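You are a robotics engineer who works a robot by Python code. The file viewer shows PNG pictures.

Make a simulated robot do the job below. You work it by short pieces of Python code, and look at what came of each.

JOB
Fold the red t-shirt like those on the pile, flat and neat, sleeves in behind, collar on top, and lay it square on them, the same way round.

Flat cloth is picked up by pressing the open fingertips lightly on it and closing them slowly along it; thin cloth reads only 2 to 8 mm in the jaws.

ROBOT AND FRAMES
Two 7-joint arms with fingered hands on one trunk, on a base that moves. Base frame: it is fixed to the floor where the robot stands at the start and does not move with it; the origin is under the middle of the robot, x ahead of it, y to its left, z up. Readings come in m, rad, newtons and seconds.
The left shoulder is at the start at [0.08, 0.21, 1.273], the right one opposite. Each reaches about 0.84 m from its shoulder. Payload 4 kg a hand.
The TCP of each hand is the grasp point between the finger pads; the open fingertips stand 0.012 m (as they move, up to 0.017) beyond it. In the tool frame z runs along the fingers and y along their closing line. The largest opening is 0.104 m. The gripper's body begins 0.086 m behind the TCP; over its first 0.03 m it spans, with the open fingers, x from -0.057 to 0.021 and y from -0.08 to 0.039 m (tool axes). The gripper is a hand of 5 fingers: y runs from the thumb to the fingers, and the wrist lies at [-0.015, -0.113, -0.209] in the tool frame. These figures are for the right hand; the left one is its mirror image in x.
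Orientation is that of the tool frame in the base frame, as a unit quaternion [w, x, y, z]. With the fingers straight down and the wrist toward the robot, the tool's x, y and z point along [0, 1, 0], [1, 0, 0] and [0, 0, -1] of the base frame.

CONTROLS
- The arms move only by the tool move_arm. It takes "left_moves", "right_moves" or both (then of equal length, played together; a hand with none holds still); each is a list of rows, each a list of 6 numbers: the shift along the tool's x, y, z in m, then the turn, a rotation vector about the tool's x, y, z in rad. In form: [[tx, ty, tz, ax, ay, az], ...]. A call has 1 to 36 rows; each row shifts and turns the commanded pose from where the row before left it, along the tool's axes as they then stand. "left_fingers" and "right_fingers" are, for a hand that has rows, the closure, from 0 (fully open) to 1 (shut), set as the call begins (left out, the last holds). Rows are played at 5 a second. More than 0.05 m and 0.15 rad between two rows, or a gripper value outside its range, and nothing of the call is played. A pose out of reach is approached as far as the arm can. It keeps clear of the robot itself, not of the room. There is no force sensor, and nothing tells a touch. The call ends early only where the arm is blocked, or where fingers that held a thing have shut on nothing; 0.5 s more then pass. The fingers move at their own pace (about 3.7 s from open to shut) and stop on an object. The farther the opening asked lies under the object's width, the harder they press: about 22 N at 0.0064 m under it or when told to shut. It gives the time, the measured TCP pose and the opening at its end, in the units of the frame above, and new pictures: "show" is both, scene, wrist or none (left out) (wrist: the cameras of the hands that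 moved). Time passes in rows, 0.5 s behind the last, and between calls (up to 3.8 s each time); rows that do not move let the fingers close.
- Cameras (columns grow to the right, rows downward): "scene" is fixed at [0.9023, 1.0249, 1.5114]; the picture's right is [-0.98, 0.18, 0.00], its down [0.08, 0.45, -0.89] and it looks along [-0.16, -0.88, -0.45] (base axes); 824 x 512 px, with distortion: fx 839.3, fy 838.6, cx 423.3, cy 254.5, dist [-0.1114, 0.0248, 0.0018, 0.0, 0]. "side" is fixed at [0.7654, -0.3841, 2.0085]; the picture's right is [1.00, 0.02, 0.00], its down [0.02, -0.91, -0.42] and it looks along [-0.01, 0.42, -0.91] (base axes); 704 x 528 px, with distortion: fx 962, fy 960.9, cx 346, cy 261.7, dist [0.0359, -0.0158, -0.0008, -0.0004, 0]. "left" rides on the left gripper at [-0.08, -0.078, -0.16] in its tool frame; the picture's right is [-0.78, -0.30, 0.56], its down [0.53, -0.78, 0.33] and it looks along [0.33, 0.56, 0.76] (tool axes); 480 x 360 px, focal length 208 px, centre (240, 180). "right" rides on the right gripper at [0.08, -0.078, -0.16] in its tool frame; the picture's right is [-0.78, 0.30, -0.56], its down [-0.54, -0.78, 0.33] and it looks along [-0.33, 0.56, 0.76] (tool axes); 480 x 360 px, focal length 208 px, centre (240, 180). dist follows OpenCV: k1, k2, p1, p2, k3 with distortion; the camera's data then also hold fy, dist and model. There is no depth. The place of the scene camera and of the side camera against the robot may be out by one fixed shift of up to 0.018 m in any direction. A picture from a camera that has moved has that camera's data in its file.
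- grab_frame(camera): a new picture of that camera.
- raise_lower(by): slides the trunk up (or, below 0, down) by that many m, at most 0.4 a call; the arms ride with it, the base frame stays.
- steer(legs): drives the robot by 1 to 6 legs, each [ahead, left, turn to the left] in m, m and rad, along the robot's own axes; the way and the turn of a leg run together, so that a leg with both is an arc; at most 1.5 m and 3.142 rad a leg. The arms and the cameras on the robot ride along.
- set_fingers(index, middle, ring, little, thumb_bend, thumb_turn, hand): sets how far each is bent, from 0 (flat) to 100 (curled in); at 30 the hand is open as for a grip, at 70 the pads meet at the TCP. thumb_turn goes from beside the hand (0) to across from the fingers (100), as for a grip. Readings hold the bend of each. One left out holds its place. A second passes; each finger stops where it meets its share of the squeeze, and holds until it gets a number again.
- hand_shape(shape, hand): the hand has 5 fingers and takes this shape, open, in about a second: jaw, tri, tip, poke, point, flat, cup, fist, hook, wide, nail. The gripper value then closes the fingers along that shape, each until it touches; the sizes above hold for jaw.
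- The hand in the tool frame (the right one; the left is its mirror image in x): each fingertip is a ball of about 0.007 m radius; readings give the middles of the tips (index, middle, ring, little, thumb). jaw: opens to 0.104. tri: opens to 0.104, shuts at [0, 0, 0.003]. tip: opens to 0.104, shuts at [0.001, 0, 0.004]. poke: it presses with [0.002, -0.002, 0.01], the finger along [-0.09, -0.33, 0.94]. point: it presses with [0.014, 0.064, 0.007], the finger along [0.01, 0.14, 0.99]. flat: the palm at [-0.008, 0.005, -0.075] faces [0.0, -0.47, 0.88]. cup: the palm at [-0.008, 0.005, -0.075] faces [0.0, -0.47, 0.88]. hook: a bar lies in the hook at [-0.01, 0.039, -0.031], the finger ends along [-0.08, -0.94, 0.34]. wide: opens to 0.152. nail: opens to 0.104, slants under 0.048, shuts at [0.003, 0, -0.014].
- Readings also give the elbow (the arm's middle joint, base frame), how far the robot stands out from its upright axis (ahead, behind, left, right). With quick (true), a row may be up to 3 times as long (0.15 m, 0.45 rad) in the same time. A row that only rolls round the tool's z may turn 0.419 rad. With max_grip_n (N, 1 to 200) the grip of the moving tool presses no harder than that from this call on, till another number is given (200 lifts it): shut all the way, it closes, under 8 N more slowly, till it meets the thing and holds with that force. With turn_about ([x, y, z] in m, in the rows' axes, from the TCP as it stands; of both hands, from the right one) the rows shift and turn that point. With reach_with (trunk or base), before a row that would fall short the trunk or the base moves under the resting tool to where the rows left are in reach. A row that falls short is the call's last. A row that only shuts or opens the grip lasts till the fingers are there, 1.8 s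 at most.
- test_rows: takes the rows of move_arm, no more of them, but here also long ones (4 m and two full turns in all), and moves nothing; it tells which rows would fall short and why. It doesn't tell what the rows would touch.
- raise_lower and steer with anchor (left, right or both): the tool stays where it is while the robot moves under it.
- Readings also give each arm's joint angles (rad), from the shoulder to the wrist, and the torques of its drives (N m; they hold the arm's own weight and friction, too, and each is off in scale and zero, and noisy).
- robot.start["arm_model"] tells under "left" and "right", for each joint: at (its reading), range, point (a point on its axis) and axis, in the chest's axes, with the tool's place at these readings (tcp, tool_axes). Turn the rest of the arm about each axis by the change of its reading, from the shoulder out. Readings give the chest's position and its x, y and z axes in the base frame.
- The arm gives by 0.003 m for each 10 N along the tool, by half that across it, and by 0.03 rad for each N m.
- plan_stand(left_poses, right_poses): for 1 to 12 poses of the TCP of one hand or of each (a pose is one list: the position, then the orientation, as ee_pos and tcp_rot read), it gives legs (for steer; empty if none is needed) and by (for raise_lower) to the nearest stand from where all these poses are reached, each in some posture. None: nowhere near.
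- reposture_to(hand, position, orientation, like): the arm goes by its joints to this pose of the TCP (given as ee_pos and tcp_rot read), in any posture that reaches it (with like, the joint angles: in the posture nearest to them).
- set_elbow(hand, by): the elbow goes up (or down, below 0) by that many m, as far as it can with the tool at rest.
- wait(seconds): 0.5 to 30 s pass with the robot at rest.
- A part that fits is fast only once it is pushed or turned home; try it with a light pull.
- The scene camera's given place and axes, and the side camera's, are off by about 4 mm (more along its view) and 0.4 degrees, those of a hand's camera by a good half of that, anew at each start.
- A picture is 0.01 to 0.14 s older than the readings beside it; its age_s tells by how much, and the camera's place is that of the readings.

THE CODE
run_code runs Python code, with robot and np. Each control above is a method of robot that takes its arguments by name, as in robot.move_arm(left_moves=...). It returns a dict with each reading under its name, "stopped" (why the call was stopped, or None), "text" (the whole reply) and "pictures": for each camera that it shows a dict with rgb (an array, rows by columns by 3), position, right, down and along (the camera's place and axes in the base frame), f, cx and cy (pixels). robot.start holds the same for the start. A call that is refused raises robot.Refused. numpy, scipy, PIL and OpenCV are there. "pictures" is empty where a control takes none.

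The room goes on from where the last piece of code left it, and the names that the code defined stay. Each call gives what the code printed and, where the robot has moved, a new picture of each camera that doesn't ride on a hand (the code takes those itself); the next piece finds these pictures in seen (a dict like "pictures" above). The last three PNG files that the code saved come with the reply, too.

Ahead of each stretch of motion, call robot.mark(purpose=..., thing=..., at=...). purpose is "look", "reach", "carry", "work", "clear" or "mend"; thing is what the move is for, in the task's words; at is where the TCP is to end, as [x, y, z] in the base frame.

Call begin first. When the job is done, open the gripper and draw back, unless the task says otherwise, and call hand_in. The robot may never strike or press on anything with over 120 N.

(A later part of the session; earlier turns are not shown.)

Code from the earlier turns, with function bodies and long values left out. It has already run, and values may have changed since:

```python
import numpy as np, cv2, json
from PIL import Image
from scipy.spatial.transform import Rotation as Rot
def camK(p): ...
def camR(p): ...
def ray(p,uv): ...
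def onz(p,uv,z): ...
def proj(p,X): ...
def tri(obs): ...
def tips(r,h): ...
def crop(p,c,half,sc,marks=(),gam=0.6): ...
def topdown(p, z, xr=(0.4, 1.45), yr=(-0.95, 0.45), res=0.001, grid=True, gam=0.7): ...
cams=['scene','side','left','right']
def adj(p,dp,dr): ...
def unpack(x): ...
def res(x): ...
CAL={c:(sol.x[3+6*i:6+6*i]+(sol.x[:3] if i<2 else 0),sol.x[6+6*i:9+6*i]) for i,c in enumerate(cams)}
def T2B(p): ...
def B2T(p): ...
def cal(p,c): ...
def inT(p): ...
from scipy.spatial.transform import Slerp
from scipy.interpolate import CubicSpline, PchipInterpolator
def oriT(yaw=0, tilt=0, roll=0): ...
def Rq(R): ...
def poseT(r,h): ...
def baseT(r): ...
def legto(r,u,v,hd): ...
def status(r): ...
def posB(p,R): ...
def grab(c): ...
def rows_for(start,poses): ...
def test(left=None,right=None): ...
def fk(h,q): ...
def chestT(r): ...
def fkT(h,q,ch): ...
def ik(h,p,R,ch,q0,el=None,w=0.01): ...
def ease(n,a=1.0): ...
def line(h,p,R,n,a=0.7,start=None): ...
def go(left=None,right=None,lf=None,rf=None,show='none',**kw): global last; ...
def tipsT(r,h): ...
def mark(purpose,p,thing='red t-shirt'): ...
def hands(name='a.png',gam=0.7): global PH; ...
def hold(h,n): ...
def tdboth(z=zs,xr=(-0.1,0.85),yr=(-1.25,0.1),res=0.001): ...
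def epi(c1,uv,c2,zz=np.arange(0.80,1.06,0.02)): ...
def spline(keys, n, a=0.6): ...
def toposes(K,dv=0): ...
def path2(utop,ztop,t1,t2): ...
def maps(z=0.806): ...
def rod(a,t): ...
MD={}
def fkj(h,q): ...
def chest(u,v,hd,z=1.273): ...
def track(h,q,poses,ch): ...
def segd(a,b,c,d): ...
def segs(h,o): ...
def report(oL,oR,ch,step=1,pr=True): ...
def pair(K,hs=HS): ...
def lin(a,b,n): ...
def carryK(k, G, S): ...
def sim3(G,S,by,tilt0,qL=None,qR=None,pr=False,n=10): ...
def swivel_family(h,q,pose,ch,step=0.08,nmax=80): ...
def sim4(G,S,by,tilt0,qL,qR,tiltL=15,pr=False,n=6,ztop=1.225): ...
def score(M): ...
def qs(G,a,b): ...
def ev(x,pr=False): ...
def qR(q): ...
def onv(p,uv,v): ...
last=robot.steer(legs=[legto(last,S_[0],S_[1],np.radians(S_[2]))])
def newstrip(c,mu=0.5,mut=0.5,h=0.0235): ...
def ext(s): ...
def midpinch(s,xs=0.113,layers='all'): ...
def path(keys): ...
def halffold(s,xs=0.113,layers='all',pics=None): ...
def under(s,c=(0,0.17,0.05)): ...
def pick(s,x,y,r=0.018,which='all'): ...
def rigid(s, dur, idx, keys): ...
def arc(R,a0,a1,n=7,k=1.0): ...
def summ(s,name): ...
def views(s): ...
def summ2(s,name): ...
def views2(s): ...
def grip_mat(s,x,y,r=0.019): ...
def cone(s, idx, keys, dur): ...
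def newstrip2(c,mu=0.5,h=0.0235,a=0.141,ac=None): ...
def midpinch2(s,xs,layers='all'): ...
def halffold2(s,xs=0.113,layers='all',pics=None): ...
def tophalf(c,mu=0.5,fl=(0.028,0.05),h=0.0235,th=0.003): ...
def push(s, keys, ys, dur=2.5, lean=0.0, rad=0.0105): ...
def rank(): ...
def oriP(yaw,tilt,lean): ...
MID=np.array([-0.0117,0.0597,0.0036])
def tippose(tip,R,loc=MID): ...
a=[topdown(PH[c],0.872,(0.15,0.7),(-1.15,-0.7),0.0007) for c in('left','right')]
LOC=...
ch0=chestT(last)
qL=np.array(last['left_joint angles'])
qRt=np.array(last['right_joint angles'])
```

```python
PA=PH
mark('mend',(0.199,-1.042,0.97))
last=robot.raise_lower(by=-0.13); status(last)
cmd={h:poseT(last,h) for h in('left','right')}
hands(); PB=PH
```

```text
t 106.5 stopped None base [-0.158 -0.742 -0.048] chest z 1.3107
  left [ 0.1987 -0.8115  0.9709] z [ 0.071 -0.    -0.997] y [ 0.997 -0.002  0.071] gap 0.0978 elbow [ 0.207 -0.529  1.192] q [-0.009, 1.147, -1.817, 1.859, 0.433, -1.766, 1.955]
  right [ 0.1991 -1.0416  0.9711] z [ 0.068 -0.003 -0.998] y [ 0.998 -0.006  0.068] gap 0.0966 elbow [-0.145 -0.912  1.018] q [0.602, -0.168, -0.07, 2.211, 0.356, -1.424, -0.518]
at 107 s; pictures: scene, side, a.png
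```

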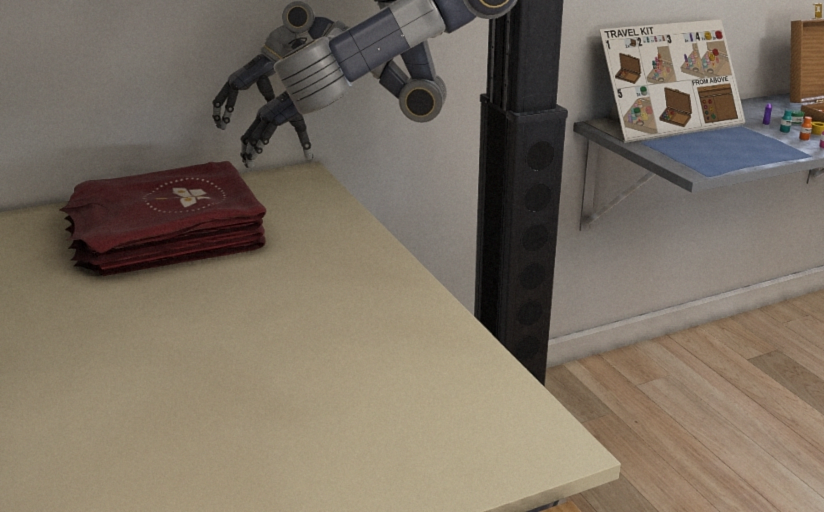

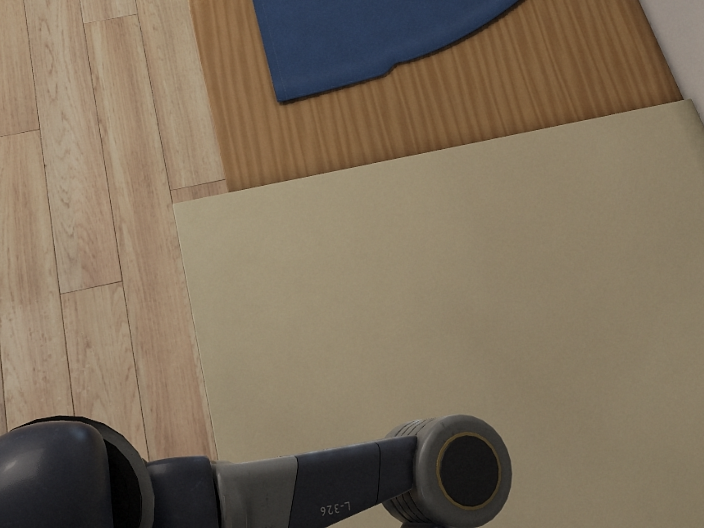

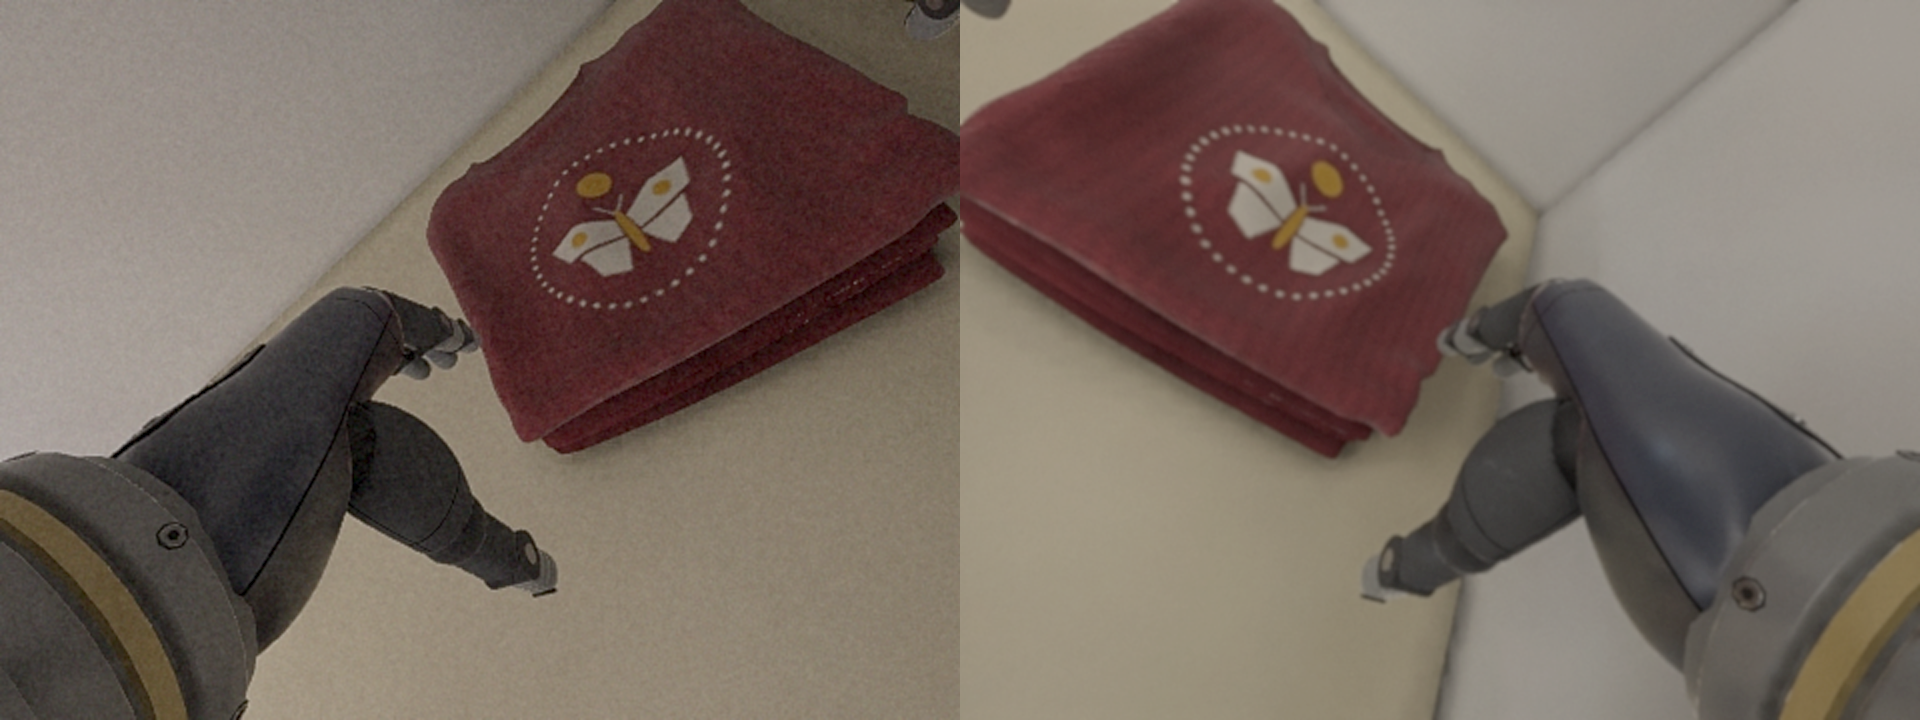

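```python
# right shoulder corner
obs=[(PA['left'],((738)/2-0.25,99/2-0.25)),(PA['right'],((1443-960)/2-0.25,290/2-0.25)),(PB['right'],((1508-960)/2-0.25,235/2-0.25))]
try: print(tri(obs))
except Exception as e: print(e)
a=[topdown(p,0.872,(0.2,0.62),(-1.17,-1.0),0.0005) for p in(PA['left'],PA['right'],PB['left'],PB['right'])]
Image.fromarray(np.hstack(a)).save('b.png')
```

```text
(array([ 0.52513697, -1.10727626,  0.88189415]), [array([-1.1,  0.5]), array([-0.1,  0.7]), array([ 0.6, -0.1])])
at 107 s; pictures: b.png
```

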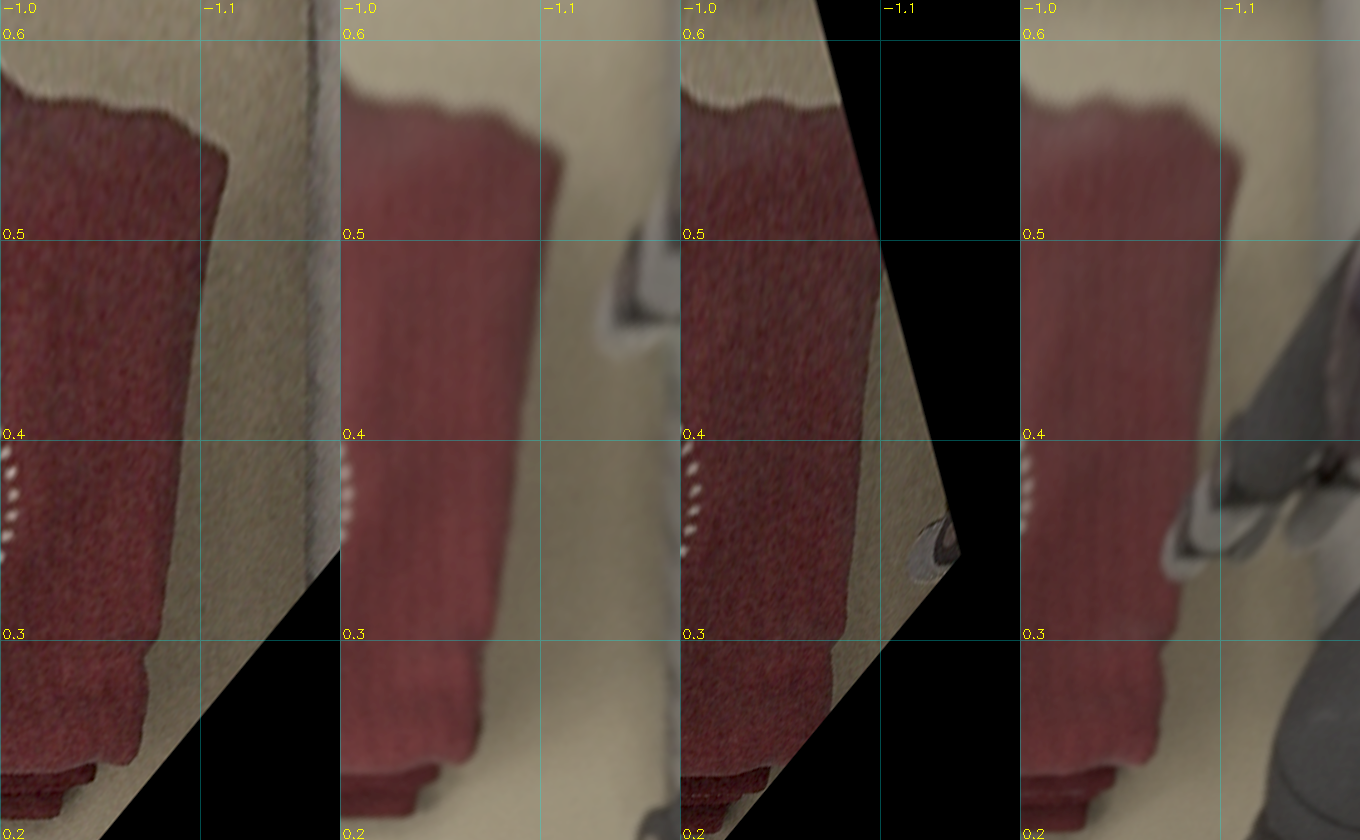

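```python
RTK=oriP(-78,-26,16)
p0,Ra=cmd['right']
tip0=p0+Ra@MID
keysT=np.array([tip0,(0.37,-1.085,0.965),(0.465,-1.12,0.93),(0.485,-1.125,0.89),(0.485,-1.125,0.852)])
dd=np.r_[0,np.cumsum(np.linalg.norm(np.diff(keysT,axis=0),axis=1))]; ff=PchipInterpolator(dd/dd[-1],keysT)
n=20; ss=np.minimum(ease(n,0.6),1); sl=Slerp([0,1],Rot.from_matrix([Ra,RTK]))
def sm(x): x=np.clip(x,0,1); return x*x*(3-2*x)*0.5+x*0.5
ps=[tippose(ff(s),sl(sm((i+1)/15)).as_matrix()) for i,s in enumerate(ss)]
rw=np.array(rows_for(cmd['right'],ps)); print(np.linalg.norm(rw[:,:3],axis=1).round(3),np.linalg.norm(rw[:,3:],axis=1).round(3))
BOXH=np.array([[x,y,z] for x in(-0.058,0.024) for y,z in((0.066,0.004),(0.074,-0.03),(0.068,-0.06),(0.039,-0.116),(-0.068,0.005))])
for p,R in ps[::2]+ps[-1:]:
    W=p+LOC@R.T; B=p+BOXH@R.T
    print((p+R@MID).round(3),'thumb',W[4].round(3),'min v',B[:,1].min().round(3))
print(test(right=ps)['text'])
# wall line check
for P in(PA['right'],PB['right']):
    pass
print(onz(PB['right'],((1520-960)/2,330/2),0.80),onz(PB['right'],((1478-960)/2,520/2),0.80),onz(PB['right'],((1538-960)/2,215/2),0.80))
```

```text
[0.008 0.011 0.014 0.016 0.018 0.02  0.021 0.022 0.024 0.025 0.025 0.024 0.021 0.017 0.019 0.017 0.014 0.012 0.01  0.008] [0.055 0.07  0.084 0.095 0.103 0.11  0.113 0.114 0.113 0.11  0.103 0.095 0.084 0.07  0.055 0.    0.    0.    0.    0.   ]
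[ 0.266 -1.056  0.972] thumb [ 0.148 -1.037  0.966] min v -1.103
[ 0.288 -1.061  0.971] thumb [ 0.173 -1.026  0.97 ] min v -1.112
[ 0.317 -1.069  0.97 ] thumb [ 0.21  -1.014  0.975] min v -1.123
[ 0.35  -1.079  0.967] thumb [ 0.257 -1.004  0.982] min v -1.135
[ 0.387 -1.091  0.963] thumb [ 0.311 -1.     0.987] min v -1.146
[ 0.426 -1.106  0.952] thumb [ 0.37  -1.005  0.986] min v -1.157
[ 0.458 -1.118  0.936] thumb [ 0.42  -1.012  0.979] min v -1.166
[ 0.479 -1.124  0.911] thumb [ 0.454 -1.017  0.96 ] min v -1.168
[ 0.485 -1.125  0.882] thumb [ 0.46  -1.018  0.931] min v -1.169
[ 0.485 -1.125  0.86 ] thumb [ 0.46  -1.018  0.909] min v -1.169
[ 0.485 -1.125  0.852] thumb [ 0.46  -1.018  0.901] min v -1.169
every row is in reach
right fingertips at the last pose, as now bent (base frame): [[1.27, -0.689, 0.858], [1.257, -0.699, 0.852], [1.242, -0.708, 0.851], [1.227, -0.722, 0.864], [1.205, -0.604, 0.901]]
[[ 0.50373238 -1.212279    0.8       ]] [[ 0.24437086 -1.20654831  0.8       ]] [[ 0.77340977 -1.20291833  0.8       ]]
at 109 s; pictures: scene, side
```

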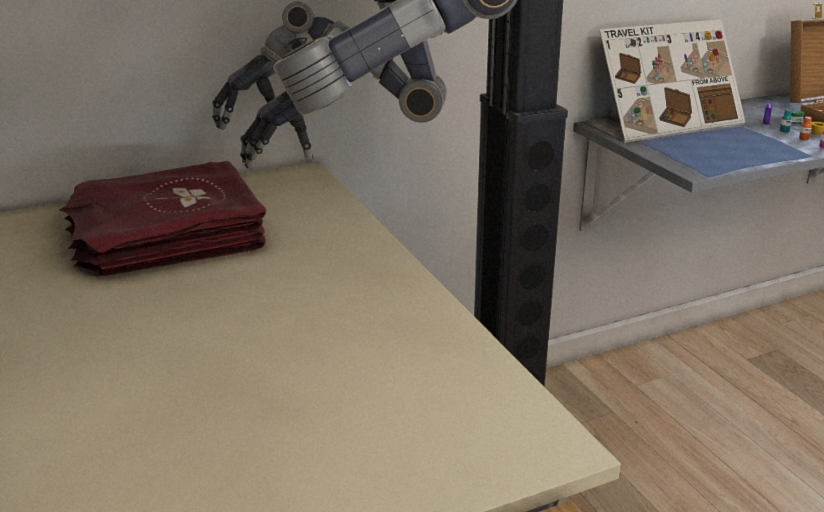

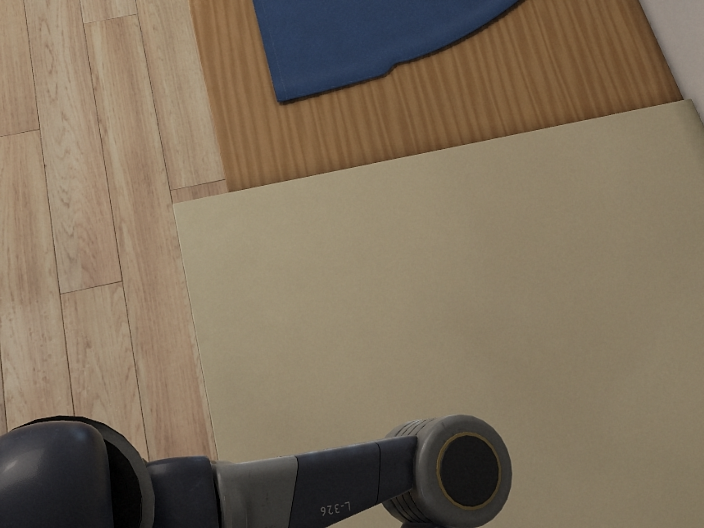

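```python
mark('mend',ps[-1][0])
go(right=ps)
print(tipsT(last,'right').round(3))
hands(); PC=PH
Image.fromarray(crop(PH['scene'],(165,170),130,5)).save('c.png')
```

```text
t 113.8 stopped None base [-0.158 -0.742 -0.048] chest z 1.3107
  left [ 0.1989 -0.8118  0.9703] z [ 0.071 -0.    -0.997] y [ 0.997 -0.002  0.071] gap 0.0978 elbow [ 0.207 -0.53   1.191] q [-0.01, 1.145, -1.819, 1.861, 0.431, -1.768, 1.958]
  right [ 0.4782 -1.0698  0.8804] z [ 0.16   0.435 -0.886] y [ 0.304 -0.875 -0.375] gap 0.0966 elbow [ 0.099 -1.005  1.082] q [0.215, 0.771, -0.084, 0.815, -0.063, -1.236, 1.204]
  err left [ 0.1 -0.2 -0.6] [0. 0. 0.] tq [0.13, 6.5, 3.14, 2.38, -0.91, -0.24, 0.02]
  err right [ 0.7  1.8 -0. ] [ 0.007 -0.001  0.004] tq [-0.25, 13.33, 0.39, 5.6, -0.12, 0.54, -0.16]
[[ 0.502 -1.118  0.858]
 [ 0.487 -1.122  0.851]
 [ 0.47  -1.127  0.85 ]
 [ 0.452 -1.137  0.864]
 [ 0.46  -1.018  0.902]]
Traceback (most recent call last):
  File "code67", line 5, in <module>
    hands(); PC=PH
    ~~~~~^^
  File "code11", line 7, in hands
    PH={c:grab(c) for c in cams}
          ~~~~^^^
  File "code8", line 3, in grab
    p=robot.grab_frame(camera=c)['pictures'][c]; return inT(cal(p,c))
                                                            ~~~^^^^^
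  File "code5", line 8, in cal
    R0=camR(P[c]); R=camR(p); return adj(p,R@R0.T@CAL[c][0],R@R0.T@CAL[c][1])
            ~^^^
KeyError: 'left'
at 114 s; pictures: scene, side
```

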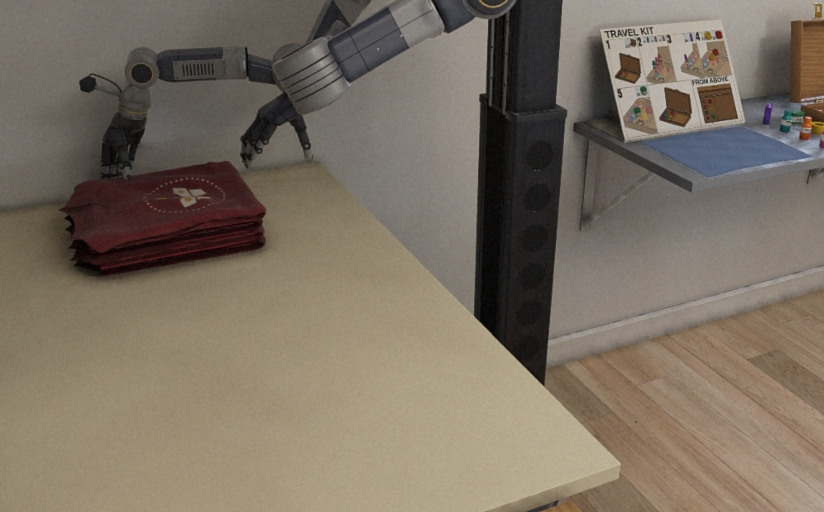

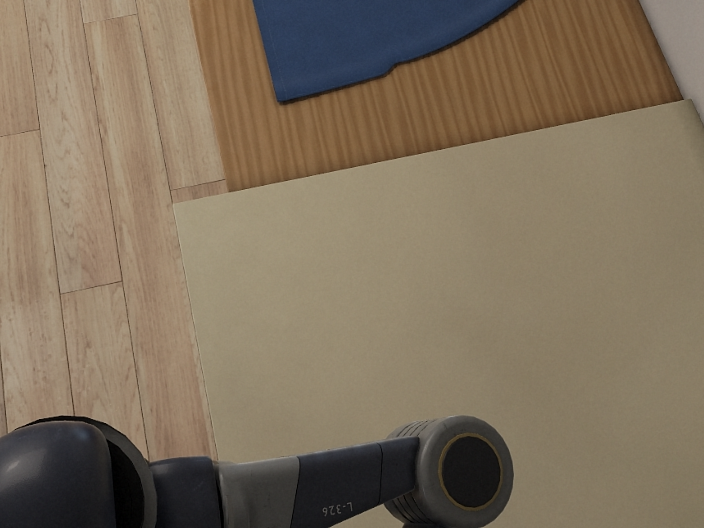

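```python
print(robot.start['pictures'].keys()); print(CAL)
P=dict(robot.start['pictures'])
if set(P)>=set(cams):
    hands(); PC=PH
    print(PH['scene']['position']-PB['scene']['position'],PH['left']['position']-PB['left']['position'],PH['left']['along']-PB['left']['along'])
    Image.fromarray(crop(PH['scene'],(165,170),130,5)).save('c.png')
```

```text
dict_keys(['scene', 'right', 'left', 'side'])
{'scene': (array([-0.00543405,  0.0035646 , -0.00221212]), array([-0.00086879,  0.00115324,  0.00264858])), 'side': (array([-0.0033042 ,  0.00661347, -0.00357768]), array([ 0.00475524, -0.00231007, -0.00497113])), 'left': (array([ 0.00001075, -0.00022813,  0.00158516]), array([-0.00017796, -0.00335702, -0.00070568])), 'right': (array([-0.00013048, -0.00097883, -0.00107071]), array([-0.00217187,  0.00283495,  0.00032457]))}
[0. 0. 0.] [ 0.00036304 -0.0001969  -0.00050005] [-0.00021566  0.00026242 -0.00006235]
at 116 s; pictures: a.png, c.png
```

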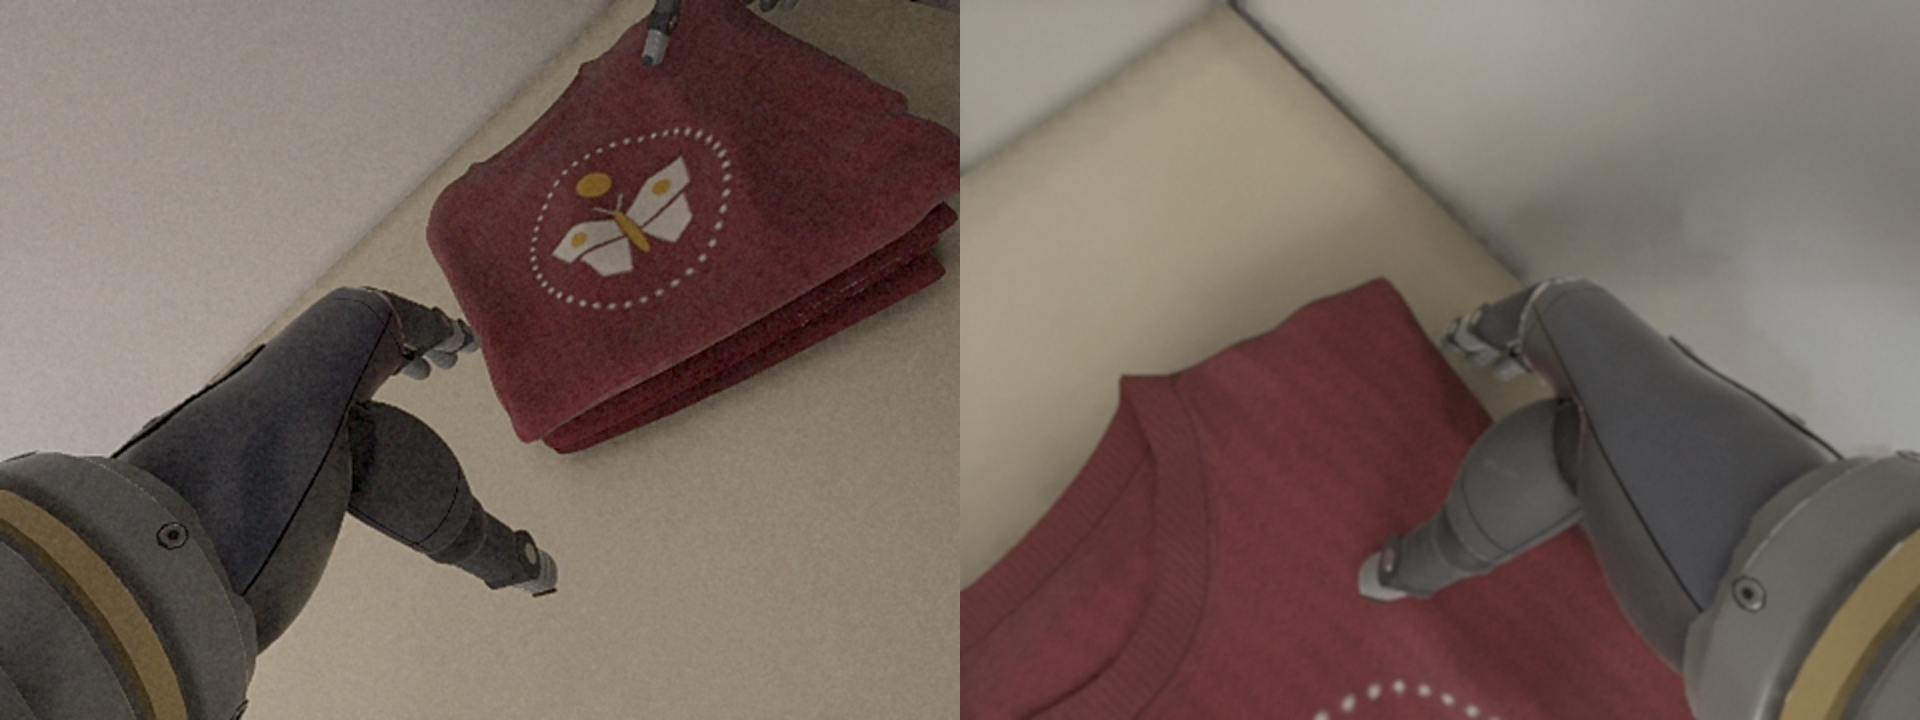

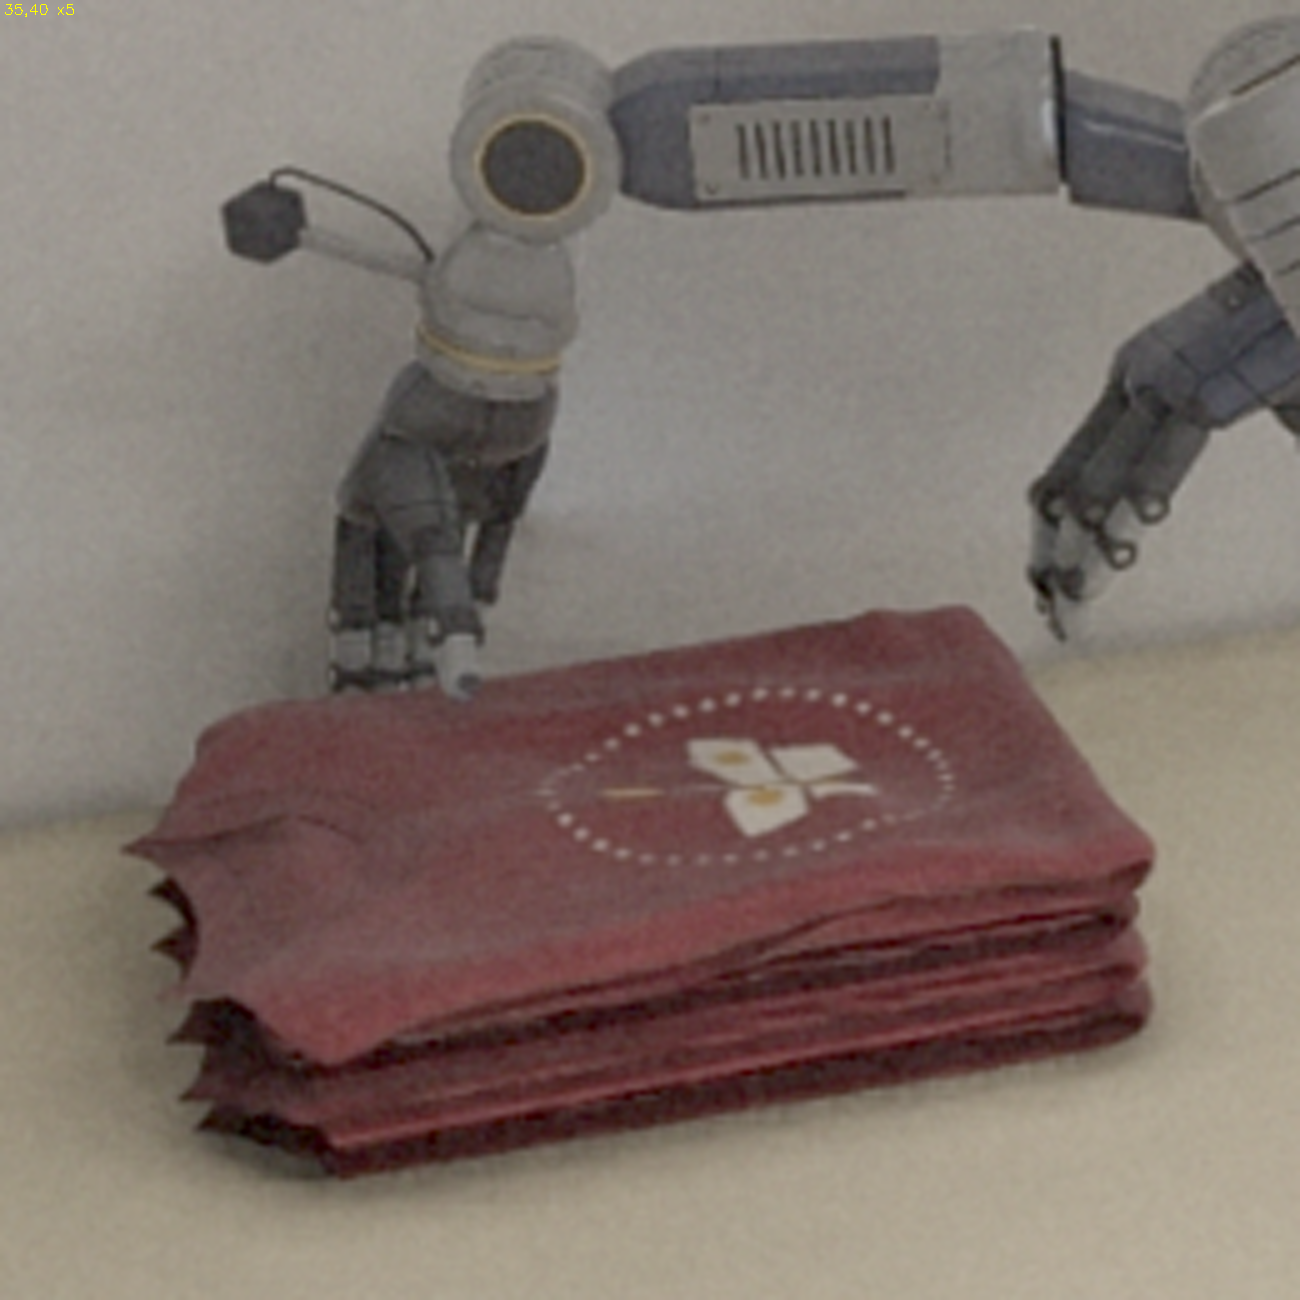

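```python
def tippath(keys,R,n,a=0.5):
    K=np.array(keys,float); dd=np.r_[0,np.cumsum(np.linalg.norm(np.diff(K,axis=0),axis=1))]; ff=PchipInterpolator(dd/dd[-1],K)
    return [tippose(ff(s),R) for s in np.minimum(ease(n,a),1)]
ps=tippath([(0.485,-1.125,0.852),(0.485,-1.10,0.854),(0.485,-1.08,0.866),(0.485,-1.055,0.869)],RTK,9)
mark('mend',ps[-1][0])
go(right=ps)
print(tipsT(last,'right').round(3))
hands(); PD=PH
Image.fromarray(crop(PH['scene'],(165,170),130,5)).save('c.png')
```

```text
t 118.4 stopped None base [-0.158 -0.742 -0.048] chest z 1.3109
  left [ 0.1988 -0.8116  0.9703] z [ 0.071 -0.    -0.997] y [ 0.997 -0.002  0.071] gap 0.0978 elbow [ 0.207 -0.53   1.192] q [-0.01, 1.145, -1.819, 1.859, 0.429, -1.768, 1.958]
  right [ 0.4777 -1.      0.8987] z [ 0.16   0.43  -0.889] y [ 0.303 -0.878 -0.37 ] gap 0.0952 elbow [ 0.096 -0.984  1.076] q [0.103, 0.738, -0.14, 0.932, -0.086, -1.339, 1.361]
  err left [ 0.1 -0.1 -0.6] [0. 0. 0.] tq [-0.18, 6.75, 3.22, 2.34, -0.94, -0.2, 0.01]
  err right [0.2 1.6 1.3] [ 0.    -0.001  0.003] tq [-1.31, 11.76, 0.02, 4.84, 0.36, 0.37, -0.12]
[[ 0.502 -1.05   0.876]
 [ 0.486 -1.052  0.87 ]
 [ 0.47  -1.059  0.869]
 [ 0.451 -1.067  0.883]
 [ 0.46  -0.948  0.92 ]]
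at 119 s; pictures: scene, side, a.png, c.png
```

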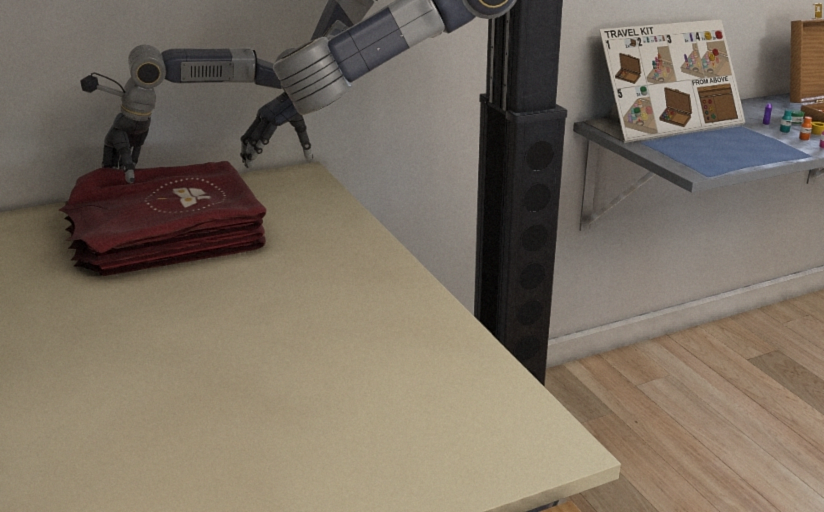

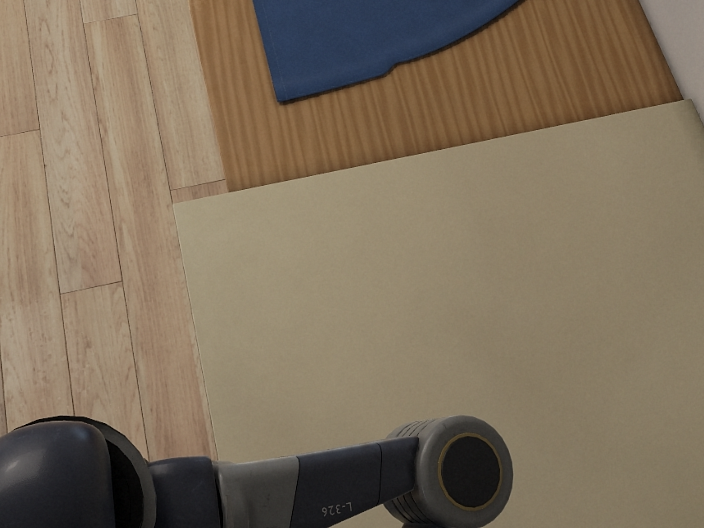

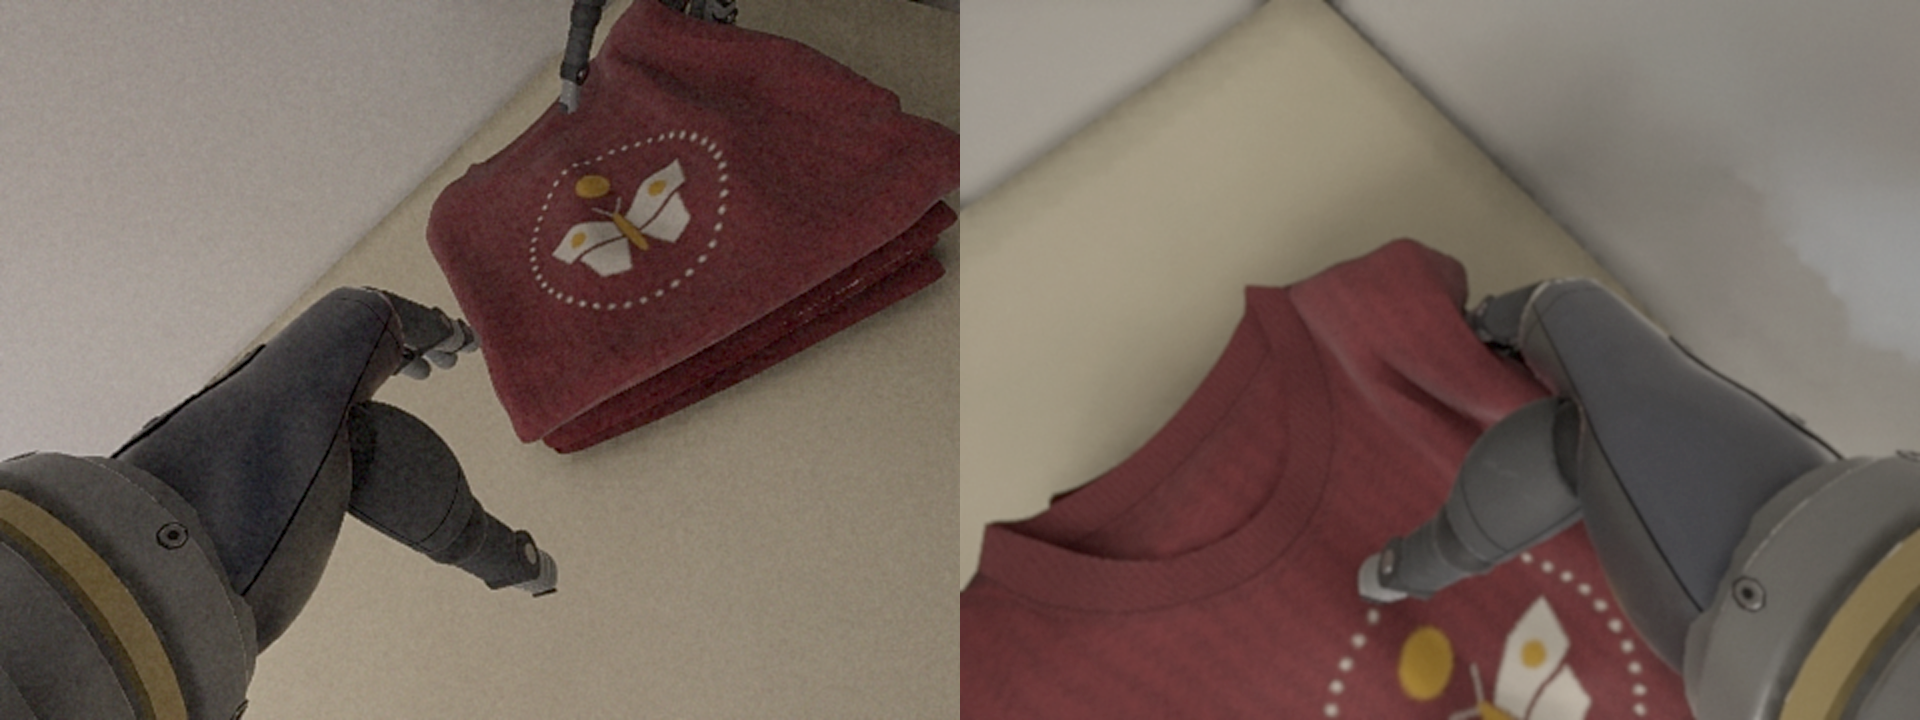

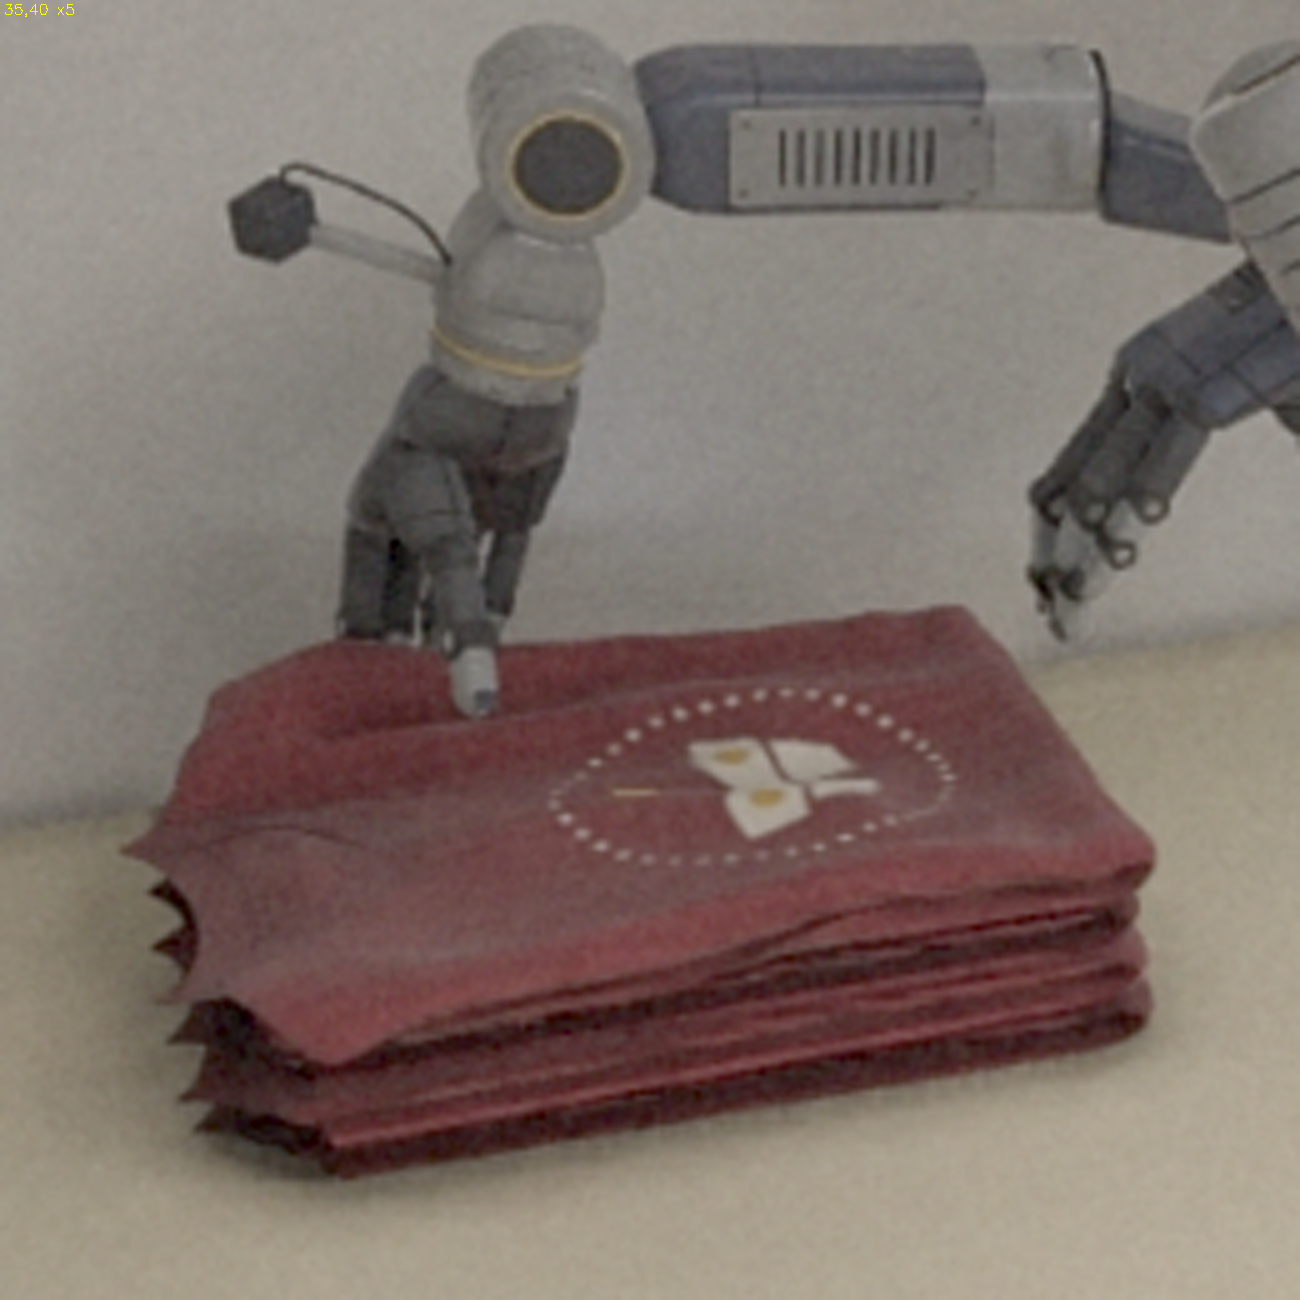

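```python
a=[topdown(p,z,(0.25,0.65),(-1.17,-0.85),0.0005) for p,z in((PC['right'],0.88),(PD['right'],0.89),(PD['left'],0.89))]
Image.fromarray(np.hstack(a)).save('b.png')
for nm,P_,pix in(('before',PC,[(35+330/5,40+695/5),(35+400/5,40+693/5),(35+600/5,40+660/5)]),('now',PD,[(35+330/5,40+643/5),(35+430/5,40+645/5),(35+600/5,40+640/5),(35+220/5,40+688/5)])):
    for px in pix:
        print(nm,[np.round(onv(P_['scene'],px,v_),3) for v_ in(-1.09,-1.05)])
```

```text
before [array([ 0.512, -1.09 ,  0.877]), array([ 0.513, -1.05 ,  0.891])]
before [array([ 0.484, -1.09 ,  0.873]), array([ 0.486, -1.05 ,  0.887])]
before [array([ 0.401, -1.09 ,  0.873]), array([ 0.405, -1.05 ,  0.888])]
now [array([ 0.508, -1.09 ,  0.899]), array([ 0.51 , -1.05 ,  0.913])]
now [array([ 0.469, -1.09 ,  0.892]), array([ 0.471, -1.05 ,  0.906])]
now [array([ 0.4  , -1.09 ,  0.882]), array([ 0.403, -1.05 ,  0.897])]
now [array([ 0.554, -1.09 ,  0.887]), array([ 0.555, -1.05 ,  0.902])]
at 119 s; pictures: b.png
```

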